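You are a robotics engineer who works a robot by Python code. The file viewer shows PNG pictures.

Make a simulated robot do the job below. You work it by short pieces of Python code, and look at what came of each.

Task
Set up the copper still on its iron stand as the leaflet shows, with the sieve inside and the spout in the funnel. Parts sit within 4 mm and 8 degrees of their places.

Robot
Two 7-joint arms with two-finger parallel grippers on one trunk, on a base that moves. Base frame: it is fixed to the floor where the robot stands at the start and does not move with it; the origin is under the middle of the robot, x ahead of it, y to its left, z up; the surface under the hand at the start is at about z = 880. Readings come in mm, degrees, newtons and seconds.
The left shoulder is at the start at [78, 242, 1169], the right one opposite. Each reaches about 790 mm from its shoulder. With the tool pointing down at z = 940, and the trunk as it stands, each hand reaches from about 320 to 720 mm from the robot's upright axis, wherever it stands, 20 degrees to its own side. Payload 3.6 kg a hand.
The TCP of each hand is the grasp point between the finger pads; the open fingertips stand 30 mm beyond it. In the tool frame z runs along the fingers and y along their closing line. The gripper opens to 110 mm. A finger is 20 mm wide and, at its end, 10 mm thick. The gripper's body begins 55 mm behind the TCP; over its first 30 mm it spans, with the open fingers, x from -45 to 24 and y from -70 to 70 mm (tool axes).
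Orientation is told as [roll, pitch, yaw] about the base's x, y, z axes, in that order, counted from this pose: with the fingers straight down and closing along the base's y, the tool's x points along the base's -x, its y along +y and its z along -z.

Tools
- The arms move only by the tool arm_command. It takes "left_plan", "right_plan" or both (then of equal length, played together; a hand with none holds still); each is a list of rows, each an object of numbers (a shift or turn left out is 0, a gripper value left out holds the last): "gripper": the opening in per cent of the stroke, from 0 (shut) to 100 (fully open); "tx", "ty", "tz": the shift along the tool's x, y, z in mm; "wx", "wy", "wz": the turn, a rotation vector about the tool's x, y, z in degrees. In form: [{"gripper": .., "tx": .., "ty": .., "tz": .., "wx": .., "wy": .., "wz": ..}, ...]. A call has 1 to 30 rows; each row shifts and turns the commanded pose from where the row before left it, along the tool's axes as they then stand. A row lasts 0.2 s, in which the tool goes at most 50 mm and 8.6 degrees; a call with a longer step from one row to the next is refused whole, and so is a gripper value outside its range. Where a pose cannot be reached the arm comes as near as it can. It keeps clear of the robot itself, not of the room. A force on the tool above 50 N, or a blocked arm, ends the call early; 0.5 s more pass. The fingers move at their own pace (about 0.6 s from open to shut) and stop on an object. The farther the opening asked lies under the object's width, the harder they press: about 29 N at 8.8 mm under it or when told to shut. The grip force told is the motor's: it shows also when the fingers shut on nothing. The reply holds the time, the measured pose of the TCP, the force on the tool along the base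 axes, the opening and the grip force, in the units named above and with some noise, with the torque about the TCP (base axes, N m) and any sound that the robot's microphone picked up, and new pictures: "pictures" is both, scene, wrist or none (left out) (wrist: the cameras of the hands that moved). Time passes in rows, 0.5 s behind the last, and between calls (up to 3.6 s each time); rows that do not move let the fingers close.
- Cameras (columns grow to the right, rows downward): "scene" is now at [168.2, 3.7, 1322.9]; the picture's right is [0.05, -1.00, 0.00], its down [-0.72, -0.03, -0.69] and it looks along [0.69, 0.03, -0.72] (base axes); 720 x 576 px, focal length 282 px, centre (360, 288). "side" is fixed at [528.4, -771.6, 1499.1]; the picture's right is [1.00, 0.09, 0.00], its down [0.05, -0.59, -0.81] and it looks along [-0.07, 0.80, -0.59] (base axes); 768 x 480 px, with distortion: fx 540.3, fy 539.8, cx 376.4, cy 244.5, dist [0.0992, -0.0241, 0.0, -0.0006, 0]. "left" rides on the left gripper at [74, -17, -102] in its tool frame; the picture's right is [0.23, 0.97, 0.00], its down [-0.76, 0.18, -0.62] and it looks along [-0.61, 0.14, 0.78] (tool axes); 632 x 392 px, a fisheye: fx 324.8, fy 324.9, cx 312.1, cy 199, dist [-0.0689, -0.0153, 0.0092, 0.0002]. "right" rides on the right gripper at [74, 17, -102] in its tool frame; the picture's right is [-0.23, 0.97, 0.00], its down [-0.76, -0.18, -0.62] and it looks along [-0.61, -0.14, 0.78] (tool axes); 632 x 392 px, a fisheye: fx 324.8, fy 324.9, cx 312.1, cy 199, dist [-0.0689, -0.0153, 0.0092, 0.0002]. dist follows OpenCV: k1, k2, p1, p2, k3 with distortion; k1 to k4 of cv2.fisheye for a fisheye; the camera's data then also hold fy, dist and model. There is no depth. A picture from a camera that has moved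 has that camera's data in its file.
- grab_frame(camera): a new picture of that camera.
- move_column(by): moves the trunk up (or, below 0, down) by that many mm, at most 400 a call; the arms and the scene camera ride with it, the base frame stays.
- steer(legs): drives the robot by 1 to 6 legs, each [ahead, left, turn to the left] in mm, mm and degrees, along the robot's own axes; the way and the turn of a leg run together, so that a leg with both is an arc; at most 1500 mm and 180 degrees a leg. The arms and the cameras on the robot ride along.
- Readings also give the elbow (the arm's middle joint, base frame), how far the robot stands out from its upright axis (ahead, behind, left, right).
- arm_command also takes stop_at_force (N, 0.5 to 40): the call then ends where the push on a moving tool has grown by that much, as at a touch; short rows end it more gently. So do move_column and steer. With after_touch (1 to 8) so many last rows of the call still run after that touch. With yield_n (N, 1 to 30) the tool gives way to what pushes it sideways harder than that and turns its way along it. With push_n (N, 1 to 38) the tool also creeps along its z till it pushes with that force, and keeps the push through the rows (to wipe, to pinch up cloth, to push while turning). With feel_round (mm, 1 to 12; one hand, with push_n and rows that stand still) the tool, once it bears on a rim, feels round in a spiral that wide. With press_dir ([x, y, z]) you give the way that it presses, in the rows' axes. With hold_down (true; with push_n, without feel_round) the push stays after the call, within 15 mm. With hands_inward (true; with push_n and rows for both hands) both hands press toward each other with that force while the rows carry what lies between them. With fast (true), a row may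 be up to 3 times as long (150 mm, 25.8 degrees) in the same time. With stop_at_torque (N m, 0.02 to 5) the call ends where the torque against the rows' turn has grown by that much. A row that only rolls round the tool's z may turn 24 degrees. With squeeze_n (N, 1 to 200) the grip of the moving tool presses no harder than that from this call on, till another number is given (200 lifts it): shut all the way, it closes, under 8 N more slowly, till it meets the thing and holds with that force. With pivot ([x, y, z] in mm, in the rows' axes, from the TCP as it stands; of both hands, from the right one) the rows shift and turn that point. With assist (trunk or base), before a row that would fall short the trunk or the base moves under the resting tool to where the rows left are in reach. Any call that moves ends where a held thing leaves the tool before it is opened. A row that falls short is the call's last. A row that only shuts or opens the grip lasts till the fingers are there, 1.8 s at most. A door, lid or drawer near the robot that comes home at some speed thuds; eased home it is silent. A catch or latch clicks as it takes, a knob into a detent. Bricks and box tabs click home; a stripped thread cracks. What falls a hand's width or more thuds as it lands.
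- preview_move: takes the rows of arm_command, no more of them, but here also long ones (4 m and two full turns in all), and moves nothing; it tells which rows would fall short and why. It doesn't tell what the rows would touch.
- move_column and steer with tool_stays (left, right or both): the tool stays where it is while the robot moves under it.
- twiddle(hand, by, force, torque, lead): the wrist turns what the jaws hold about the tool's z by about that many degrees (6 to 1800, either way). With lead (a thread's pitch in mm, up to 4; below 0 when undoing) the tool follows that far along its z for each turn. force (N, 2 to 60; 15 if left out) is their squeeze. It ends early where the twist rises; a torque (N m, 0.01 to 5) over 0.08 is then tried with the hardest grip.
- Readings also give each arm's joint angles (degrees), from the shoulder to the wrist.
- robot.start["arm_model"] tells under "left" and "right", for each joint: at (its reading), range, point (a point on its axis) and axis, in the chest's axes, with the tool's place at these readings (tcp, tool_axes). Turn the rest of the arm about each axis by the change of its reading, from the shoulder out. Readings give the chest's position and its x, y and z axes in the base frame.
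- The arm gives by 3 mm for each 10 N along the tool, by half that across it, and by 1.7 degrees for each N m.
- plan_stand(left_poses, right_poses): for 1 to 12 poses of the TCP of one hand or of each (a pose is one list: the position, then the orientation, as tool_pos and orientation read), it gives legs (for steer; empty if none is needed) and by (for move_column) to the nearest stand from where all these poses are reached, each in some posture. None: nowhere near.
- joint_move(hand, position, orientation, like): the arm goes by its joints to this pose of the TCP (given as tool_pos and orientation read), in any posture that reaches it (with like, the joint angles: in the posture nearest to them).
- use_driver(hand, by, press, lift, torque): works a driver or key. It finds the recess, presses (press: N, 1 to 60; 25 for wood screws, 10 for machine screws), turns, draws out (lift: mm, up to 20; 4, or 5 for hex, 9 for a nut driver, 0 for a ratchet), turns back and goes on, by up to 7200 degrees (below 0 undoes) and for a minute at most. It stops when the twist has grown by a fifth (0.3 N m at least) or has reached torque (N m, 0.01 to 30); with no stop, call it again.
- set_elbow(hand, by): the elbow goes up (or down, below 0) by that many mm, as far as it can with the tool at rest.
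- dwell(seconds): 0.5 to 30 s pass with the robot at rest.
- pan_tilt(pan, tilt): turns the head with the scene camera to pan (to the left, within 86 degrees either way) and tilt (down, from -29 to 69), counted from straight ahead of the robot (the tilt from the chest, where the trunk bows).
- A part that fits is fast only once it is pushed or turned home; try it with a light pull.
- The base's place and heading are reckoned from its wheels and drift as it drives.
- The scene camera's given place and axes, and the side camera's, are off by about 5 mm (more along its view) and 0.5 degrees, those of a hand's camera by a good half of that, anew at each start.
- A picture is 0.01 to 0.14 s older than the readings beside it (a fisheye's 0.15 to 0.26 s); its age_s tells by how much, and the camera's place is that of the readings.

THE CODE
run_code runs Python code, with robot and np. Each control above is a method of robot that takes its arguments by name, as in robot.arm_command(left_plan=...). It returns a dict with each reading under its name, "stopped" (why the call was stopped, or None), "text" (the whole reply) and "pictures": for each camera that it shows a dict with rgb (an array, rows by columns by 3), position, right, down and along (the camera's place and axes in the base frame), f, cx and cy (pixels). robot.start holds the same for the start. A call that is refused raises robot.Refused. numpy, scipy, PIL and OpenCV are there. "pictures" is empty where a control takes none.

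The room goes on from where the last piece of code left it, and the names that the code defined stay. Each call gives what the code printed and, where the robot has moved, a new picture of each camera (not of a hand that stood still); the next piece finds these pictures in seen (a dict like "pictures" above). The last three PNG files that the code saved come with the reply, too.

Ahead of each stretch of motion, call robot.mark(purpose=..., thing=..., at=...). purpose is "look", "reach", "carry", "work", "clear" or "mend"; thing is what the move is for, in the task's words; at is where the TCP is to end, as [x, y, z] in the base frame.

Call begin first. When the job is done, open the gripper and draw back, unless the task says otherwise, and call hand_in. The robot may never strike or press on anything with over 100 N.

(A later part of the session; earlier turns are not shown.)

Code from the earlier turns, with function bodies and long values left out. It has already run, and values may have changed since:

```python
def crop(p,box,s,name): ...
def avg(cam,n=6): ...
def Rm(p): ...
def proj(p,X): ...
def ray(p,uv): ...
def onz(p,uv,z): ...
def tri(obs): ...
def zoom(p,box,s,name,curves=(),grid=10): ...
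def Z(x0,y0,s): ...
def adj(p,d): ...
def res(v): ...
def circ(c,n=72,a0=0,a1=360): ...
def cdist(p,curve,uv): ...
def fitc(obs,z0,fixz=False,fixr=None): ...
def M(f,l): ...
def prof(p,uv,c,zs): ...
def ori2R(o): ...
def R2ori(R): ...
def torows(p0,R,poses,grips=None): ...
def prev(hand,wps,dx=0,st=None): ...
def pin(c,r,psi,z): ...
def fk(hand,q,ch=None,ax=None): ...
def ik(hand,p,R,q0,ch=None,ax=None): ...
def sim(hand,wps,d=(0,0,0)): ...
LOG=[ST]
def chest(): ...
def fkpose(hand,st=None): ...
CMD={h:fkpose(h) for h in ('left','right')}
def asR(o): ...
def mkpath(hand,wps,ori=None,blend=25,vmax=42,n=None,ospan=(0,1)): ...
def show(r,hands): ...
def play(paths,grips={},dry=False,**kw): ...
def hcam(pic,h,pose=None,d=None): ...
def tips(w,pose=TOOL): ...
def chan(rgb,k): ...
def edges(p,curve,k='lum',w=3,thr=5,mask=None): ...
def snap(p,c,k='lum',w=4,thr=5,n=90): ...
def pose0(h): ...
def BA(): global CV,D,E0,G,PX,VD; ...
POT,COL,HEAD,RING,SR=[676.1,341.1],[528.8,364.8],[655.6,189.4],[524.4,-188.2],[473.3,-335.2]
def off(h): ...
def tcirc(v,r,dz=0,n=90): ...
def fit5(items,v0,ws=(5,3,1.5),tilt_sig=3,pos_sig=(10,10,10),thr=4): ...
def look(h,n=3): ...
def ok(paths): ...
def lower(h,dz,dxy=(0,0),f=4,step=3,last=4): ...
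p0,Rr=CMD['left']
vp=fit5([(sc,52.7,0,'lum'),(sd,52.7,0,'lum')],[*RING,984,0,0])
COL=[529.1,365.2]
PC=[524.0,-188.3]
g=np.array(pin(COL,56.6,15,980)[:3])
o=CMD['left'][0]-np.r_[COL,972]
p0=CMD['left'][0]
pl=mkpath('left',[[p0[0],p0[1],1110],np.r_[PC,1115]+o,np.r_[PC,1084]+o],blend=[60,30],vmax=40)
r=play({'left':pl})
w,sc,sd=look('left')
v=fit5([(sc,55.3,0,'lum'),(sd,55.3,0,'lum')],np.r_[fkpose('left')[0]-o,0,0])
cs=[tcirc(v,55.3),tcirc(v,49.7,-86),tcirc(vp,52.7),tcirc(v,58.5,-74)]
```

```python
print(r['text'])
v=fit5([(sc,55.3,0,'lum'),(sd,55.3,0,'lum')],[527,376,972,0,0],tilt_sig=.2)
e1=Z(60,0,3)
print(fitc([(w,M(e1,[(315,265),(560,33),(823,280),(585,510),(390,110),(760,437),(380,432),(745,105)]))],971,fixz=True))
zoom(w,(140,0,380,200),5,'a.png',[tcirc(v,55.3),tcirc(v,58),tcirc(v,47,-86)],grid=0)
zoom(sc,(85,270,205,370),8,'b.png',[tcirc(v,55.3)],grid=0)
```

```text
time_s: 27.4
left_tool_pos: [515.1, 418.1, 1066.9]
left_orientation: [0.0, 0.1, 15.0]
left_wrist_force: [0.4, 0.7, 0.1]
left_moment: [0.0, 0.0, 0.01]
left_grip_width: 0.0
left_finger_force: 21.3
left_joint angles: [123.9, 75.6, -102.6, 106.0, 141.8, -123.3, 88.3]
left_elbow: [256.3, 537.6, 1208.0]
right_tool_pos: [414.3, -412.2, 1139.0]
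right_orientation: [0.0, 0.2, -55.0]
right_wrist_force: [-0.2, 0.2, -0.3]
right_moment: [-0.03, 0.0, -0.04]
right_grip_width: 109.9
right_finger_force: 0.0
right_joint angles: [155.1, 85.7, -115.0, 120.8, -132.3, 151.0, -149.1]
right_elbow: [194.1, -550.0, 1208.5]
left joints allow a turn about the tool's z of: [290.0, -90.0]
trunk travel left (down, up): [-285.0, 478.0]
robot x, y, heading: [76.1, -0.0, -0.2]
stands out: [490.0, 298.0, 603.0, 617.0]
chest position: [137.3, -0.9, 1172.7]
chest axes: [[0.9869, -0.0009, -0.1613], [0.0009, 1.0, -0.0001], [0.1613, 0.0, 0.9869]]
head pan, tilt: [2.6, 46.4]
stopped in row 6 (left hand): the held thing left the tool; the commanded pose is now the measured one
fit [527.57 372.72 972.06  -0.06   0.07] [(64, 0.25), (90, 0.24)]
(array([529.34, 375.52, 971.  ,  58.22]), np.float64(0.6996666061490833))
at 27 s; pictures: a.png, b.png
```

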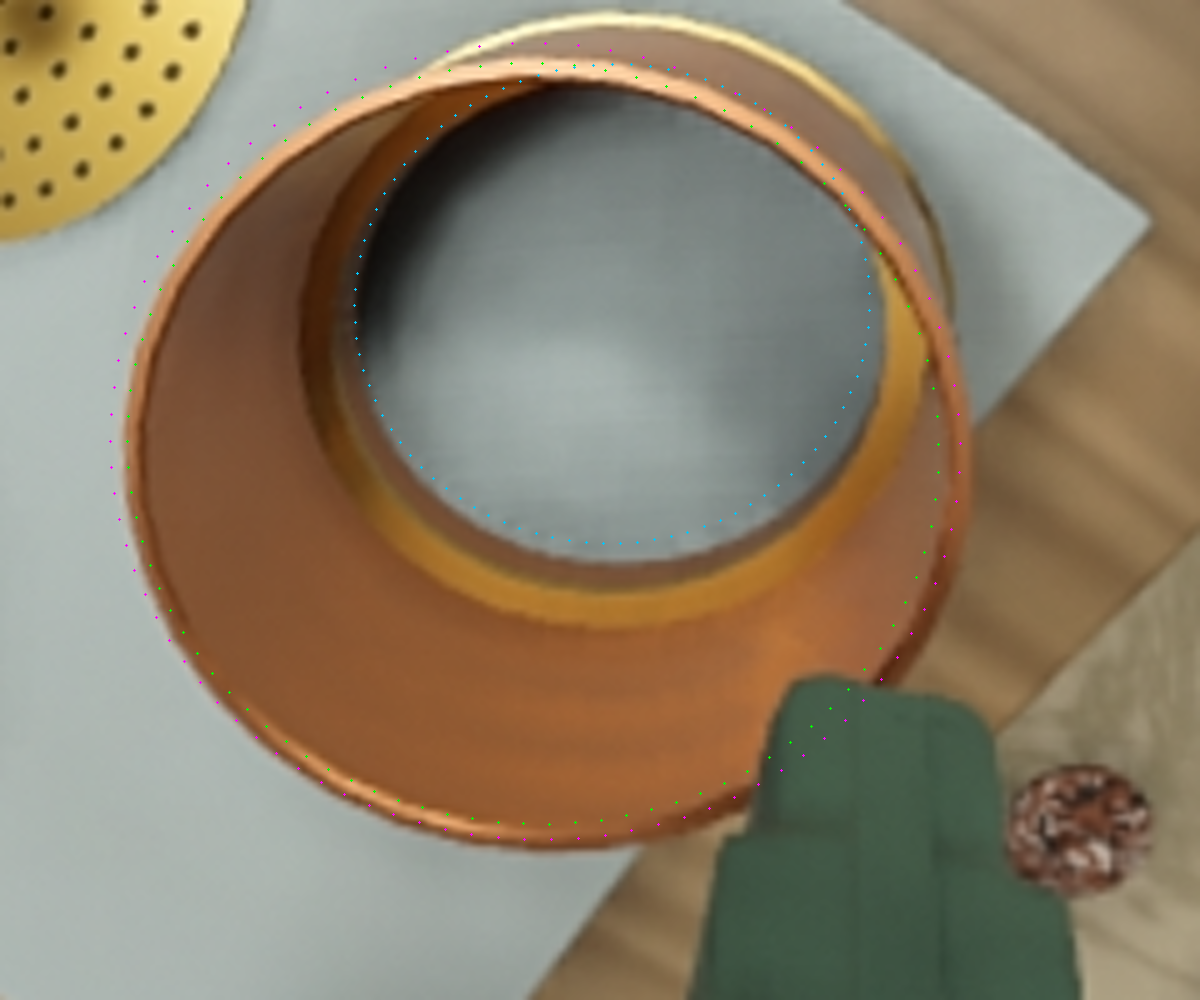

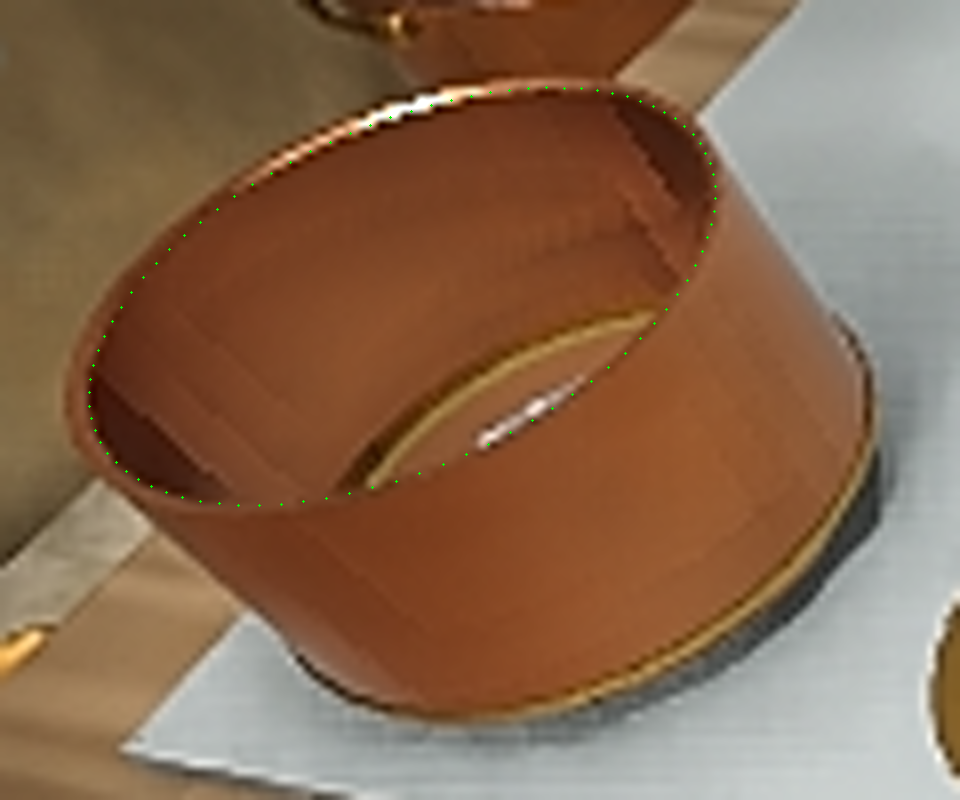

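```python
COL=[528.2,373.8]
g=np.array(pin(COL,56.6,15,1020)[:3])
robot.mark(purpose='mend',thing='copper column of the still',at=[g[0],g[1],955])
r=play({'left':mkpath('left',[g],15,n=4)},{'left':30})
w,sc,sd=look('left')
v=fit5([(sc,55.3,0,'lum'),(sd,55.3,0,'lum')],[*COL,972,0,0],tilt_sig=.2)
zoom(w,(80,0,400,260),4,'a.png',[tcirc(v,55.3),tcirc(v,58),tcirc(v,47,-86)],grid=0)
```

```text
left cmd [ 513.55  428.47 1020.  ] [ 0.  0. 15.] | fk [ 513.43  428.06 1020.4 ] [ 0.02  0.12 15.  ] | read [514.1, 427.7, 1020.6] [0.0, 0.2, 15.0]
   F [0.6, -0.7, 0.3] M [0.0, -0.01, 0.01] w 33.0 gf 0.0 q [116.9, 77.9, -102.7, 106.8, 132.7, -114.4, 81.5]
   chest [137.1, -1.1, 1172.7] t 28.5 {"left joints allow a turn about the tool's z of": [260.0, -90.0]}
fit [527.78 372.77 972.13  -0.06   0.03] [(69, 0.28), (85, 0.28)]
at 29 s; pictures: scene, left, side, a.png
```

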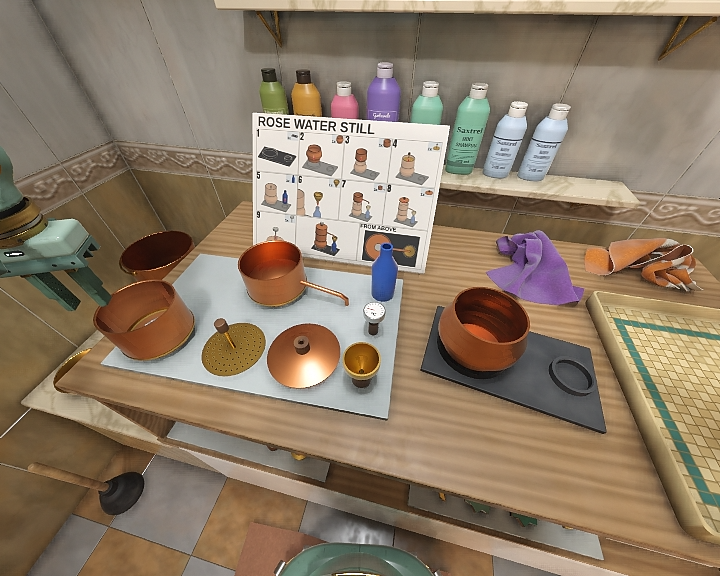

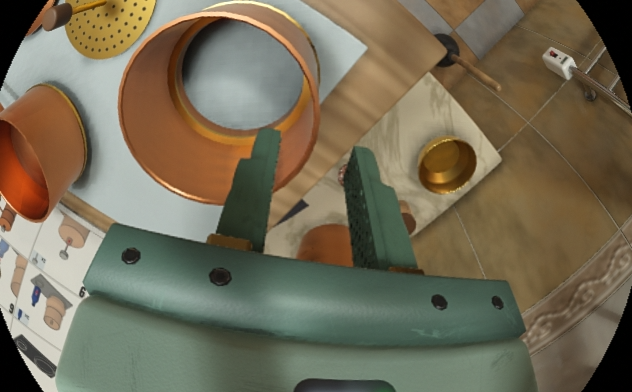

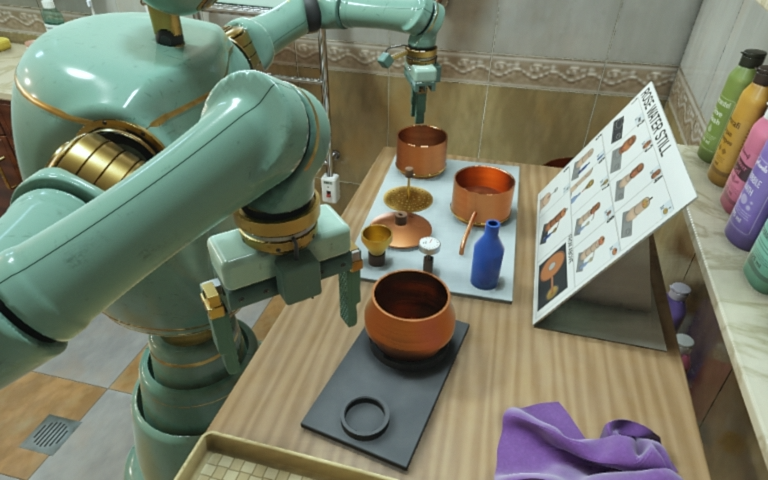

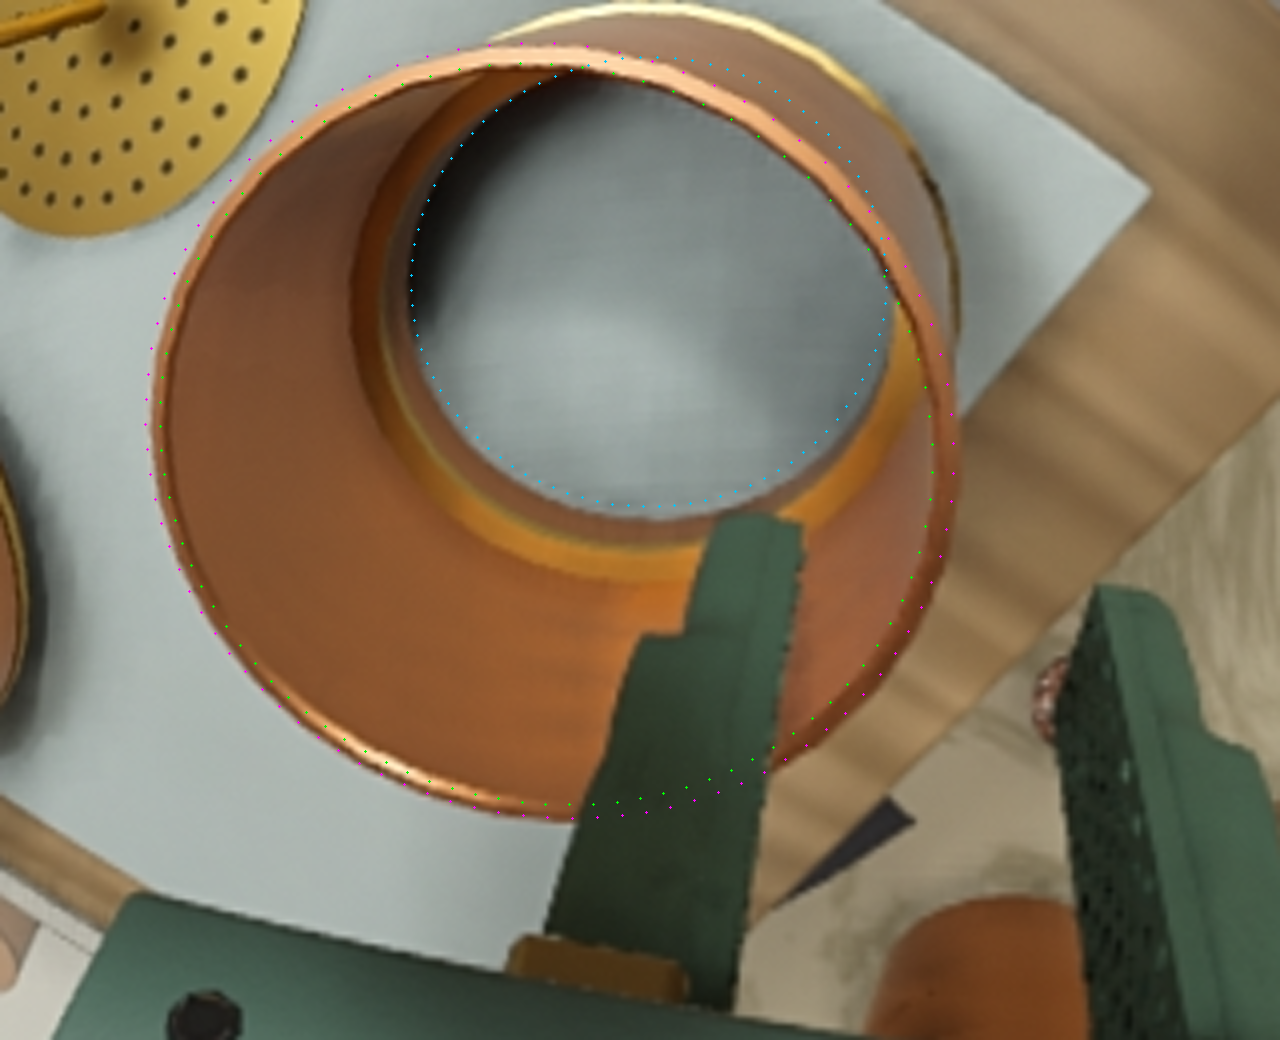

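```python
COL=[528.3,373.6]
g=np.array(pin(COL,56.6,15,956)[:3])
pl=mkpath('left',[g],n=6)
r=play({'left':pl+[pl[-1]]*4},{'left':[28,26,22,20,20,20,20,0,0,0]})
wg,sc,sd=look('left')
assert 1<r['left_grip_width']<8 and r['left_finger_force']>20
pl=mkpath('left',[g+[0,0,12]],n=4)
r=play({'left':pl+[pl[-1]]*2},{'left':0})
w,sc,sd=look('left')
v=fit5([(sc,55.3,0,'lum'),(sd,55.3,0,'lum')],[*COL,983,0,0])
zoom(wg,(40,0,400,280),3,'a.png',[],grid=20)
zoom(w,(40,0,400,280),3,'b.png',[tcirc(v,55.3),tcirc(v,58),tcirc(v,47,-86)],grid=20)
```

```text
left cmd [513.65 428.27 956.  ] [ 0.  0. 15.] | fk [514.27 428.76 955.67] [ 0.01 -0.02 14.82] | read [514.9, 429.9, 954.9] [0.1, 0.0, 14.8]
   F [-0.7, 0.6, 0.2] M [-0.1, 0.08, -0.07] w 3.7 gf 29.0 q [107.7, 78.1, -104.0, 107.0, 121.3, -101.2, 74.9]
   chest [137.1, -1.0, 1172.7] t 31.1 {'left_mean force': [-0.3, -0.1, -0.02], 'right_mean force': [-0.1, 0.15, -0.04], "left joints allow a turn about the tool's z of": [250.0, -100.0]}
left cmd [513.65 428.27 968.  ] [ 0.  0. 15.] | fk [512.64 428.09 968.57] [ 0.07  0.09 14.83] | read [514.2, 429.4, 967.2] [0.2, 0.1, 14.9]
   F [0.3, -0.3, -3.5] M [0.15, 0.02, -0.01] w 3.7 gf 29.1 q [109.1, 78.4, -103.2, 107.5, 123.5, -104.1, 76.4]
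   chest [137.3, -0.9, 1172.7] t 32.4 {'left_mean force': [0.39, -0.11, -2.97], 'right_mean force': [-0.05, -0.6, 0.01], "left joints allow a turn about the tool's z of": [250.0, -100.0]}
fit [527.57 373.81 985.64   0.53  -0.07] [(56, 0.26), (75, 0.22)]
at 32 s; pictures: scene, left, side, a.png, b.png
```

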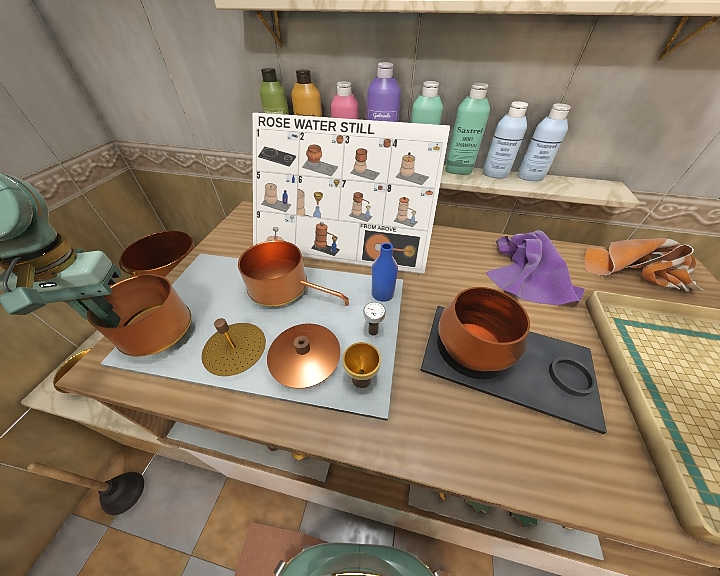

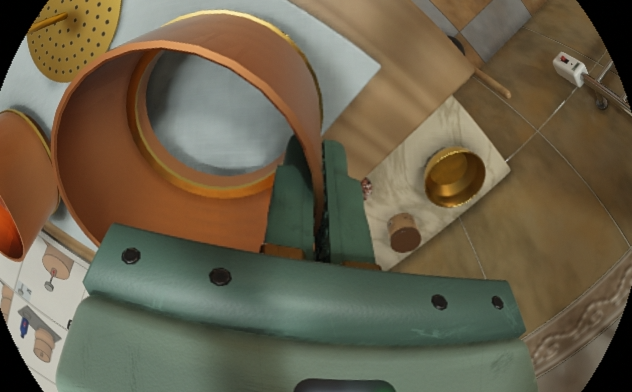

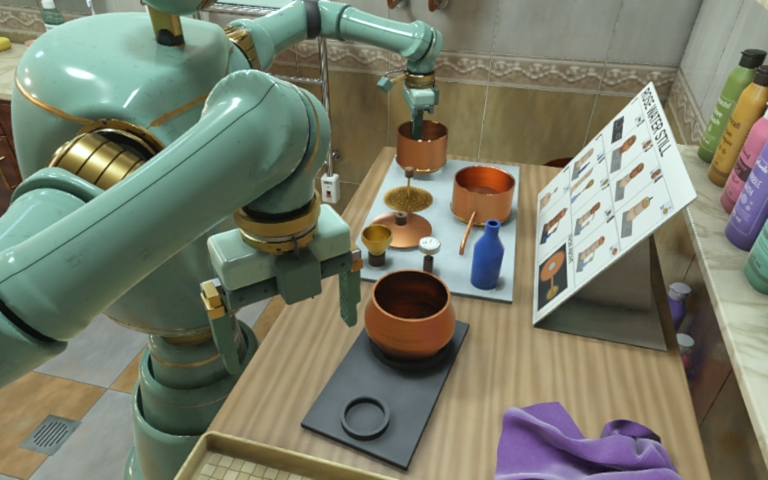

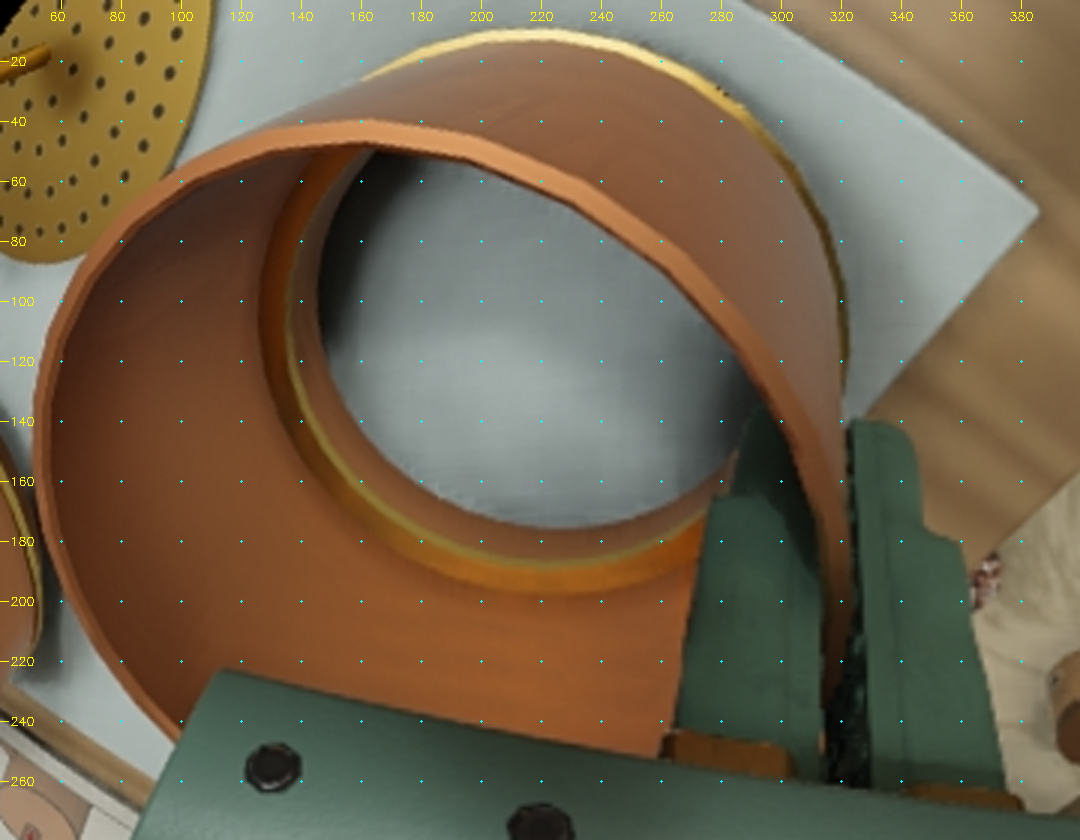

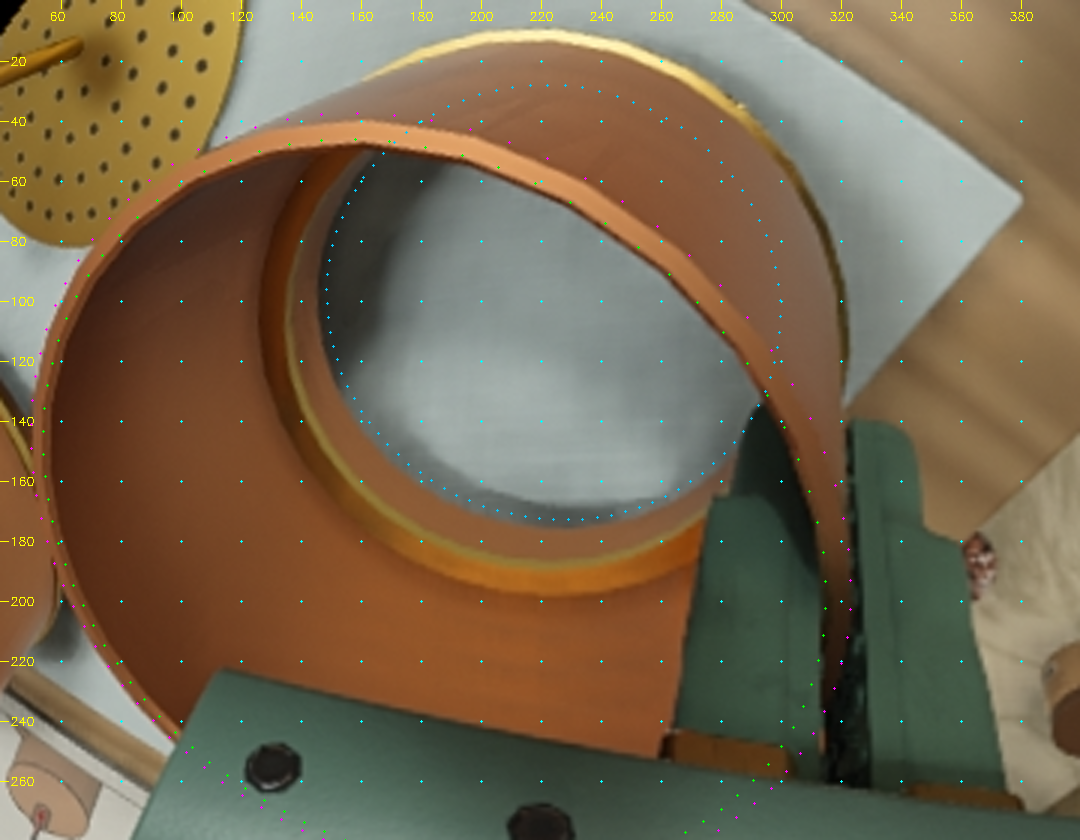

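```python
o=fkpose('left')[0]-v[:3]; p0=CMD['left'][0]
robot.mark(purpose='carry',thing='copper column of the still',at=(np.r_[PC,1060]+o).tolist())
T=np.array(PC)+[0.3,1.0]
pl=mkpath('left',[[p0[0],p0[1],1085],np.r_[T,1112]+o,np.r_[T,1085]+o],blend=[45,25],vmax=35)
ok({'left':pl}); r=play({'left':pl},{'left':0})
w,sc,sd=look('left')
v=fit5([(sc,55.3,0,'lum'),(sd,55.3,0,'lum')],np.r_[fkpose('left')[0]-o,0,0])
cs=[tcirc(v,55.3),tcirc(v,50.5,-86),tcirc(vp,52.7),tcirc(v,58.5,-74)]
zoom(sd,(345,195,475,340),7,'a.png',cs,grid=0);zoom(sc,(430,235,570,375),7,'b.png',cs,grid=0);zoom(w,(40,0,400,280),3,'c.png',cs,grid=0)
```

```text
left cmd [ 509.37 -133.01 1067.93] [ 0.  0. 15.] | fk [ 510.28 -133.49 1067.18] [ 0.15  0.18 15.01] | read [510.2, -133.4, 1068.4] [0.1, 0.1, 15.1]
   F [-1.2, -0.9, -2.5] M [0.12, 0.06, 0.02] w 3.7 gf 29.1 q [120.9, -12.6, -99.7, 70.6, 146.5, -101.5, 126.6]
   chest [136.9, -0.1, 1172.9] t 38.2 {"left joints allow a turn about the tool's z of": [340.0, -60.0]}
fit [ 524.73 -188.08 1084.26    0.83   -0.33] [(47, 0.3), (81, 0.11)]
at 38 s; pictures: scene, left, side, a.png, b.png, c.png
```

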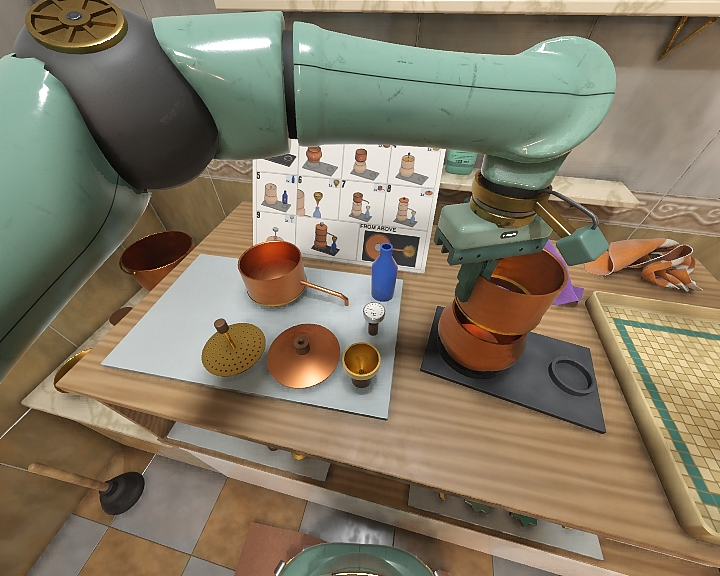

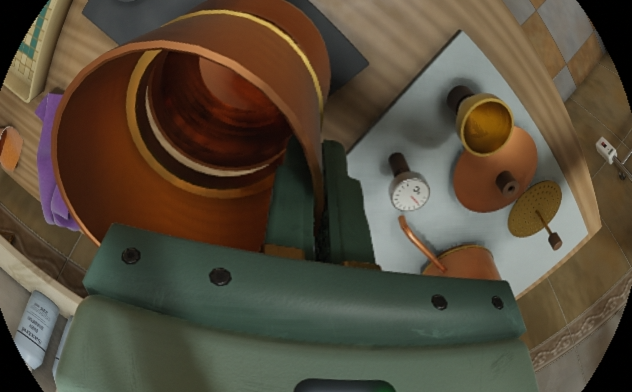

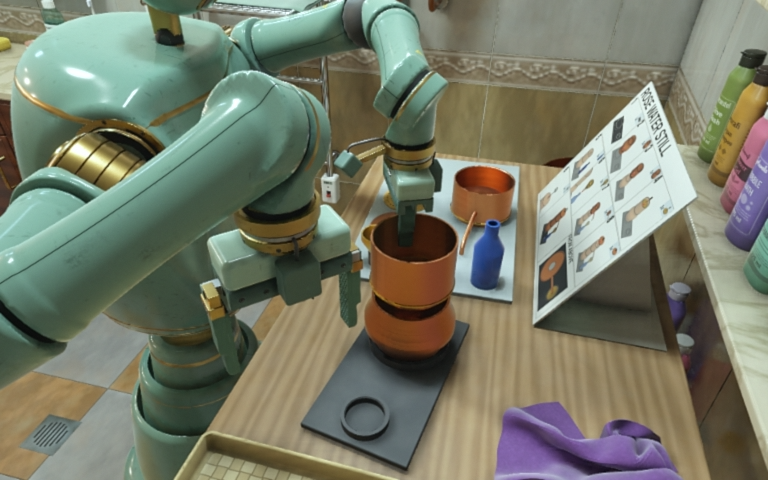

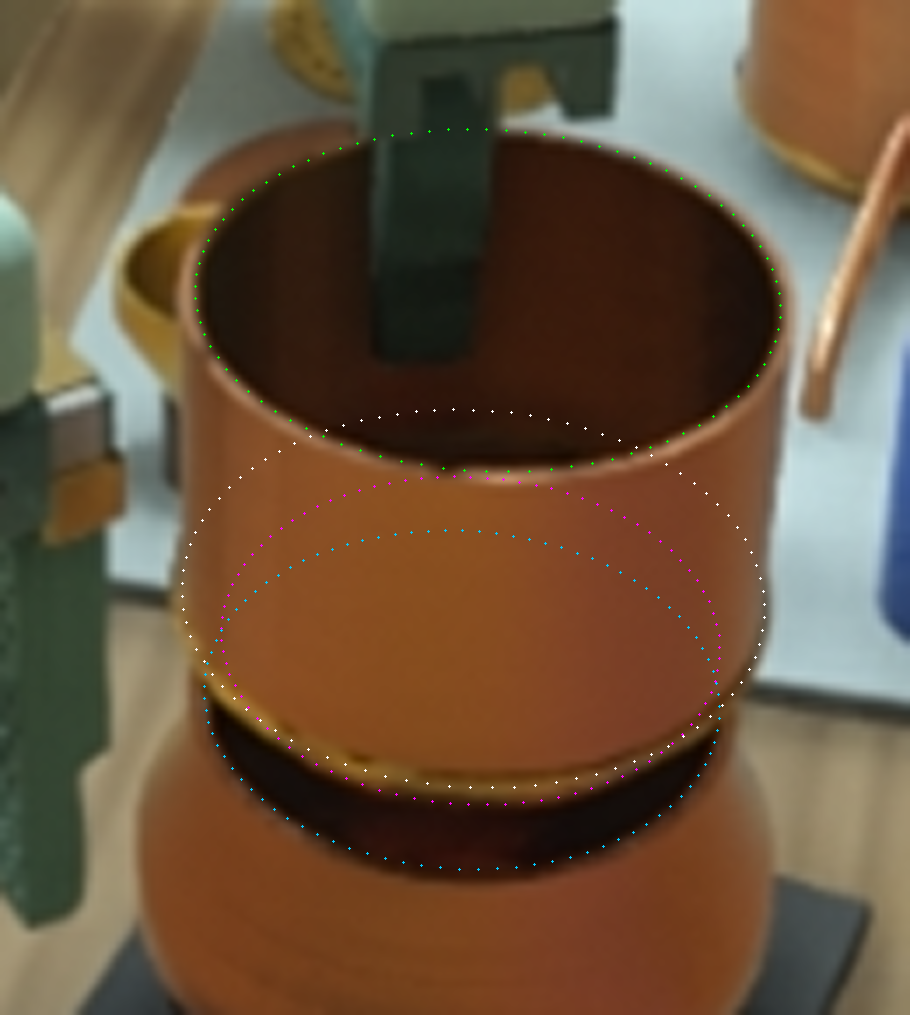

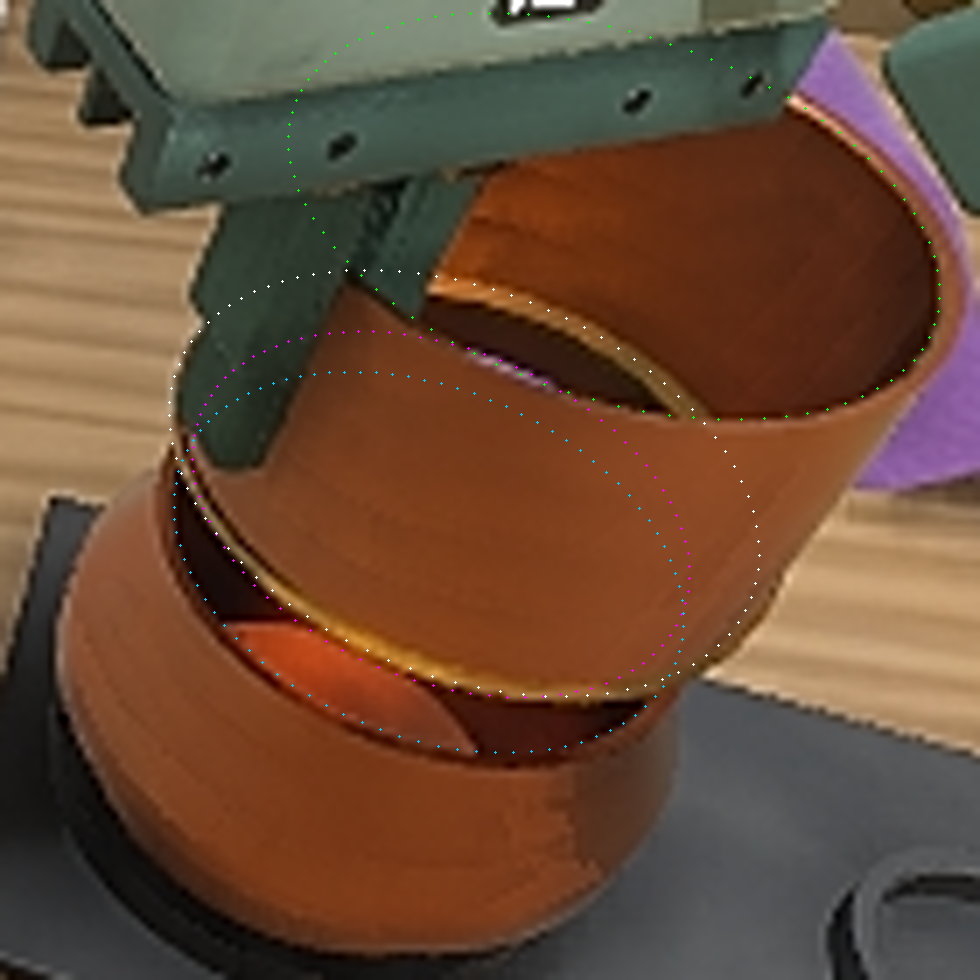

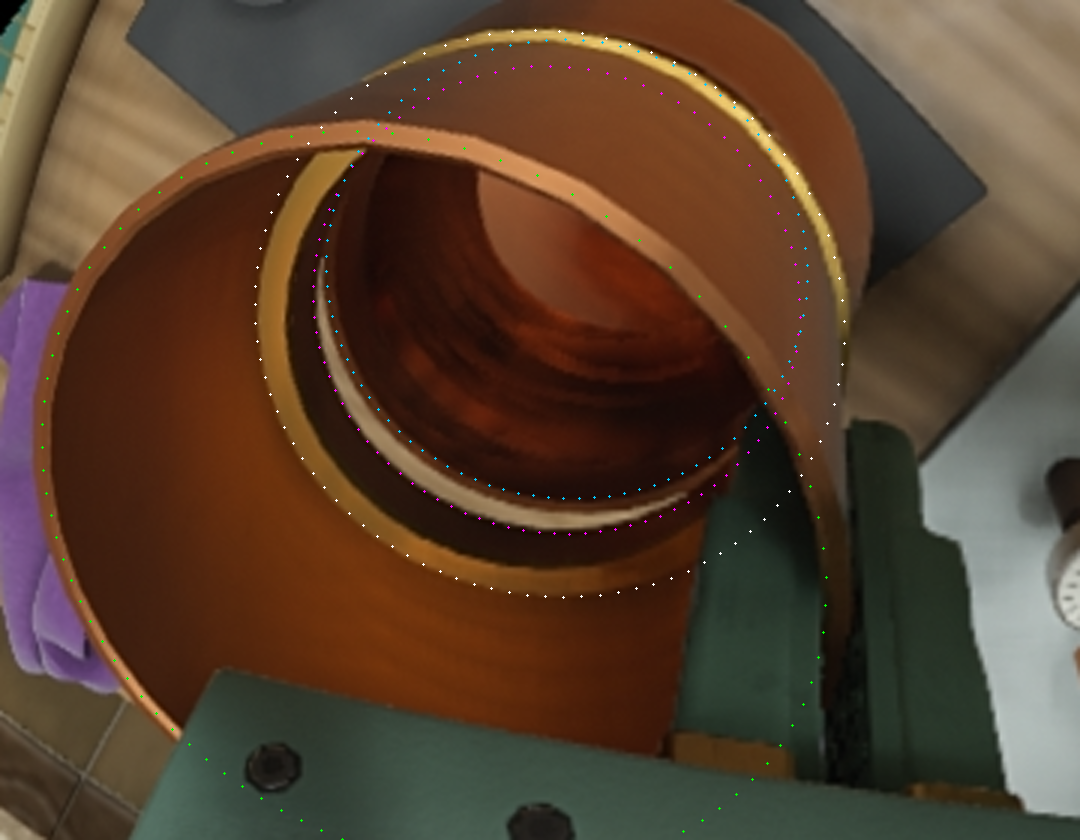

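```python
r=lower('left',29.5,(-0.5,-0.7),f=4,last=5)
w,sc,sd=look('left')
v=fit5([(sc,55.3,0,'lum'),(sd,55.3,0,'lum')],np.r_[fkpose('left')[0]-o,0,0])
```

```text
STOPPED stopped in row 14 (left hand): the force on the tool changed by as much as was asked; the commanded pose now lies on the row's line, as far along as the tool got
left cmd [ 510.32 -134.23 1039.7 ] [-0.03  0.1  14.88] | fk [ 510.32 -134.23 1039.7 ] [-0.03  0.1  14.88] | read [510.7, -134.1, 1039.6] [0.0, 0.0, 15.0]
   F [-1.7, 0.8, -0.7] M [0.11, -0.03, -0.04] w 3.7 gf 29.2 q [118.0, -12.6, -101.1, 72.1, 142.4, -98.2, 126.2]
   chest [136.7, -0.1, 1172.9] t 41.9 {'left_mean force': [0.03, 0.21, 0.55], 'right_mean force': [0.17, -0.02, -0.2], "left joints allow a turn about the tool's z of": [340.0, -60.0], 'stopped in row 14 (left hand)': "the force on the tool changed by as much as was asked; the commanded pose now lies on the row's line, as far along as the tool got"}
fit [ 525.22 -188.7  1056.45    0.46   -0.78] [(40, 0.2), (82, 0.19)]
at 42 s; pictures: scene, left, side
```

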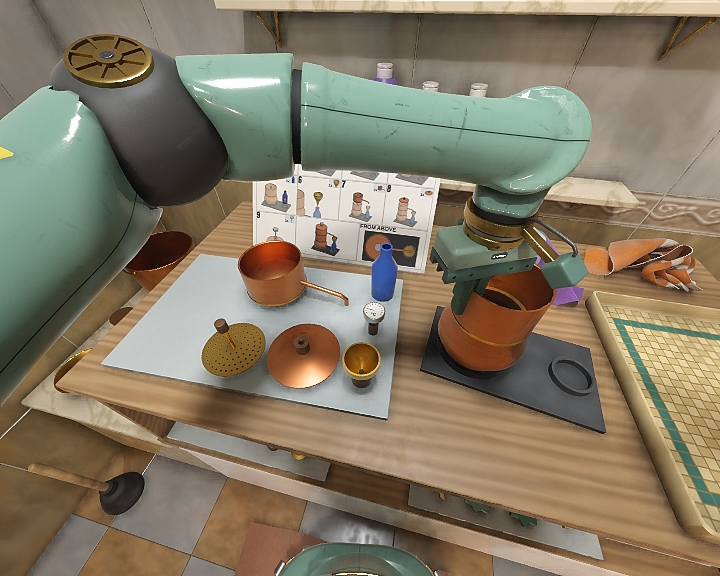

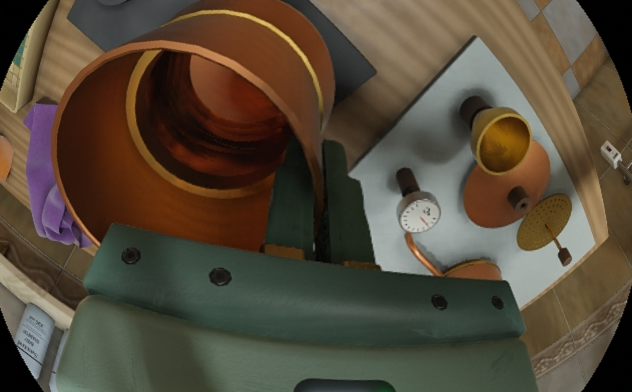

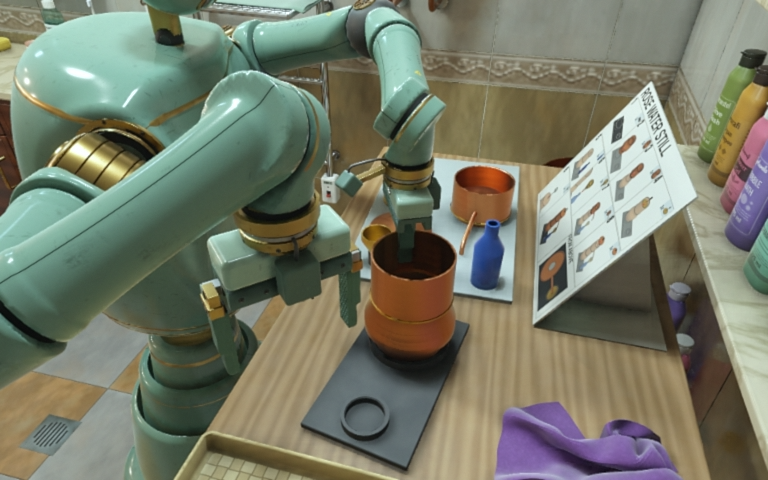

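```python
p0,Rr=CMD['left']
print(prev('left',[[510,-134,1160,15],[525,-188,1165,15],[525,-188,1070,15]],st=LOG[-1]))
robot.mark(purpose='clear',thing='copper column of the still',at=[p0[0],p0[1],1115])
r=play({'left':[(p0,Rr)]},{'left':30})
SV=[505.4,232.3]
robot.mark(purpose='reach',thing='sieve',at=[*SV,969])
pl=mkpath('left',[[p0[0],p0[1],1130],[*SV,1080],[*SV,1008]],15,blend=[35,50])
ok({'left':pl}); r=play({'left':pl},{'left':[30]*6+[40]*(len(pl)-6)})
w,sc,sd=look('left')
vc=fit5([(sc,55.3,0,'lum'),(sd,55.3,0,'lum')],v)
zoom(w,(200,20,420,220),5,'a.png',[circ([*SV,888.5,53.5]),circ([*SV,962.5,8.5],24)],grid=20)
```

```text
left hand would fall short: row 2, 3 (row 2: joint 2, 5 at its end (1 is at the shoulder); short by 21.0 mm and 0.0 degrees; no clear posture reaches the last pose from here; it does with the base 100.0 mm ahead and 0.0 to the left; it does with the tool turned by [-14.0, -4.0, 0.0] degrees about the base axes; with assist the robot looks for a place from which the rows are in reach)
left cmd [ 510.32 -134.23 1039.7 ] [-0.03  0.1  14.88] | fk [ 510.16 -134.55 1039.07] [ 0.01 -0.   14.95] | read [510.2, -134.5, 1039.1] [0.0, 0.0, 15.0]
   F [-0.2, 0.5, -0.3] M [-0.02, -0.02, -0.02] w 32.4 gf 0.0 q [118.0, -12.7, -101.2, 72.1, 142.3, -98.1, 126.3]
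   chest [136.7, -0.1, 1173.0] t 42.4 {'left_mean force': [-0.04, -0.08, -0.44], 'right_mean force': [-0.29, 0.03, -0.15], "left joints allow a turn about the tool's z of": [340.0, -60.0]}
left cmd [ 505.4  232.3 1008. ] [ 0.  0. 15.] | fk [ 505.58  232.81 1006.29] [-0.19 -0.17 14.91] | read [505.6, 232.6, 1006.5] [-0.2, -0.1, 14.9]
   F [-0.7, 0.1, 0.2] M [0.02, -0.02, -0.01] w 43.4 gf 0.0 q [110.6, 55.2, -98.3, 120.4, 129.5, -105.9, 113.1]
   chest [137.2, 0.1, 1173.2] t 46.3 {"left joints allow a turn about the tool's z of": [320.0, -80.0]}
fit [ 524.57 -188.27 1055.15   -0.45    0.82] [(90, 0.2), (90, 0.19)]
at 46 s; pictures: scene, left, side, a.png
```

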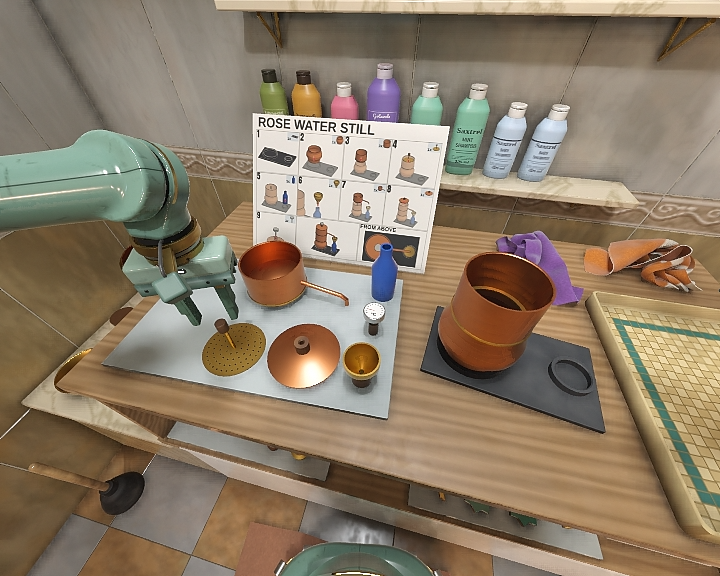

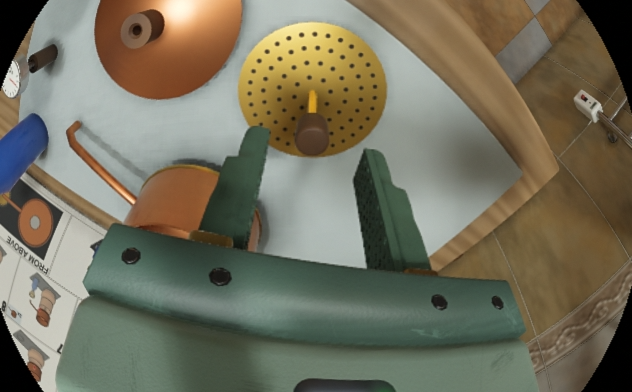

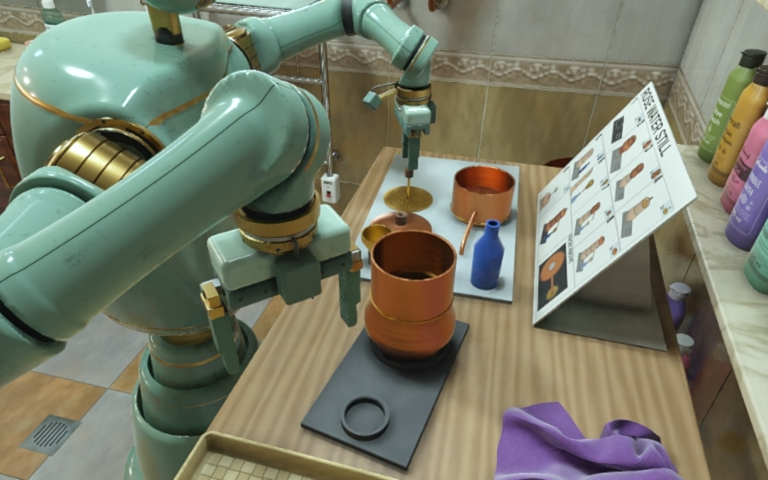

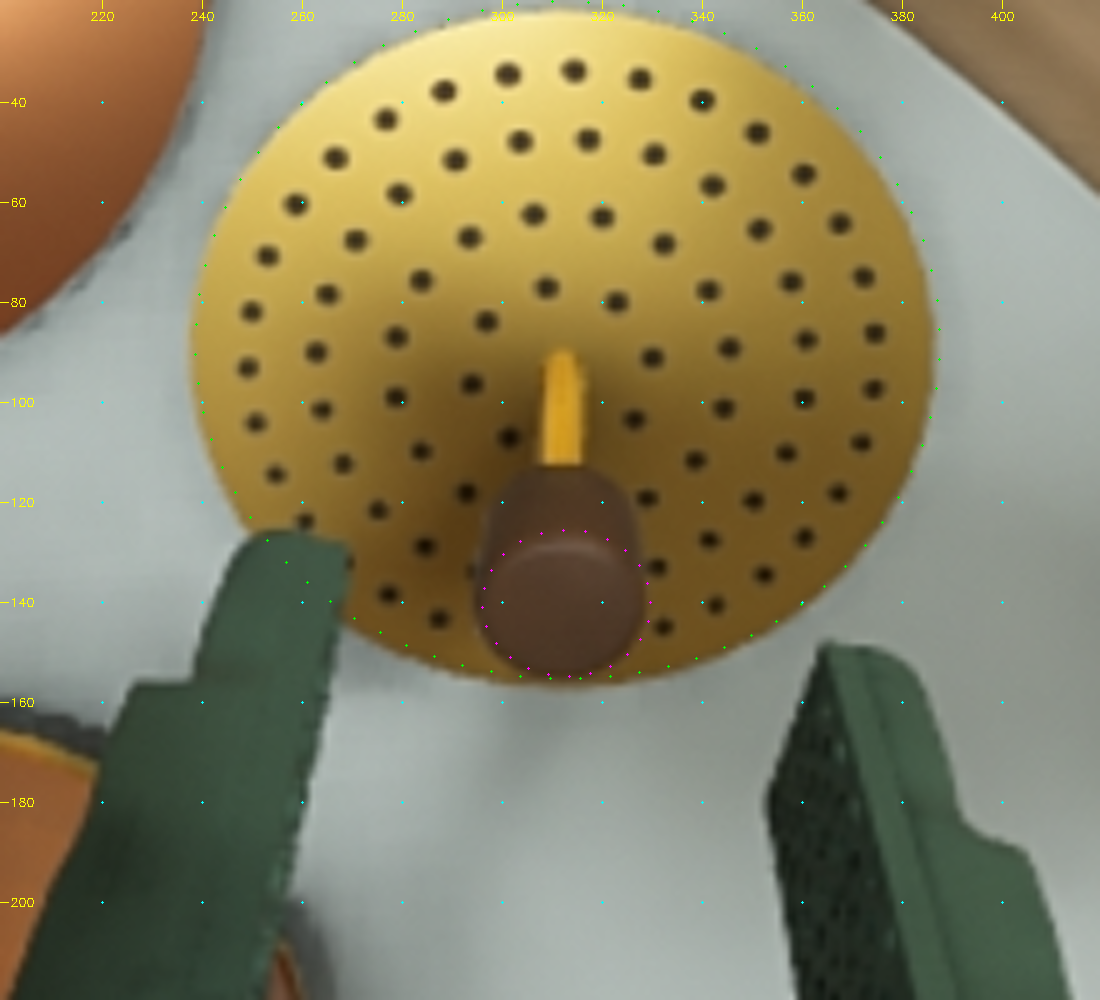

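```python
def prevR(h,ps):
    return robot.preview_move(**{h+'_plan':torows(*CMD[h],[(np.array(p,float),asR(o)) for p,o in ps])})['text'][:150]
CC=np.array([524.5,-188.3])
for psi,pit in [(15,-15),(15,-25),(0,-15),(0,-20),(-15,-15),(-15,-20),(-30,-15),(-30,-20)]:
    Rg=ori2R([0,pit,psi]); t=-Rg[:,2]*14
    ps=[(np.r_[SV,953]+t,Rg),(np.r_[SV,1080]+t,Rg),(np.r_[515,-60,1160]+t,Rg),(np.r_[CC,1160]+t,Rg),(np.r_[CC,1050]+t,Rg)]
    q=np.array(LOG[-1]['left_joint angles']); qs=[]
    for p,R in ps: q,e=ik('left',p,R,q,*chest()); qs.append((np.round(q).tolist(),round(e,1)))
    print(psi,pit,prevR('left',ps),qs[3:])
print(fit5([(w,53.4,0,'br')],[*SV,888.5,0,0],tilt_sig=.1,pos_sig=(10,10,.3)))
```

```text
15 -15 left hand would fall short: row 4, 5 (row 4: joint 2 at its end (1 is at the shoulder); short by 17.0 mm and 0.0 degrees; no clear posture reaches the [([130.0, -23.0, -90.0, 55.0, 144.0, -116.0, 132.0], np.float64(14.9)), ([113.0, -23.0, -90.0, 63.0, 126.0, -113.0, 138.0], np.float64(7.2))]
15 -25 left hand would fall short: row 4, 5 (row 4: joint 2 at its end (1 is at the shoulder); short by 18.0 mm and 0.0 degrees; no clear posture reaches the [([131.0, -23.0, -90.0, 62.0, 135.0, -116.0, 137.0], np.float64(14.9)), ([112.0, -23.0, -90.0, 70.0, 118.0, -117.0, 145.0], np.float64(10.9))]
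0 -15 left hand would fall short: row 4 (row 4: joint 2 at its end (1 is at the shoulder); short by 4.0 mm and 0.0 degrees; another posture of the arm reach [([130.0, -23.0, -90.0, 55.0, 143.0, -113.0, 115.0], np.float64(4.4)), ([118.0, -22.0, -95.0, 65.0, 128.0, -103.0, 119.0], np.float64(0.0))]
0 -20 every row is in reach [([131.0, -23.0, -90.0, 58.0, 138.0, -112.0, 118.0], np.float64(0.7)), ([118.0, -22.0, -96.0, 69.0, 123.0, -102.0, 122.0], np.float64(0.0))]
-15 -15 every row is in reach [([130.0, -21.0, -90.0, 57.0, 142.0, -109.0, 99.0], np.float64(0.0)), ([118.0, -19.0, -96.0, 69.0, 126.0, -97.0, 103.0], np.float64(0.0))]
-15 -20 every row is in reach [([131.0, -19.0, -90.0, 63.0, 135.0, -105.0, 101.0], np.float64(0.0)), ([119.0, -18.0, -96.0, 74.0, 120.0, -95.0, 106.0], np.float64(0.0))]
-30 -15 every row is in reach [([129.0, -19.0, -89.0, 60.0, 140.0, -105.0, 83.0], np.float64(0.0)), ([117.0, -17.0, -95.0, 71.0, 125.0, -93.0, 86.0], np.float64(0.0))]
-30 -20 every row is in reach [([130.0, -16.0, -90.0, 67.0, 134.0, -99.0, 85.0], np.float64(0.0)), ([118.0, -15.0, -96.0, 77.0, 119.0, -88.0, 89.0], np.float64(0.0))]
fit [506.93 232.22 888.82   0.01  -0.02] [(84, 0.21)]
[506.93 232.22 888.82   0.01  -0.02]
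at 46 s; pictures: scene, side
```

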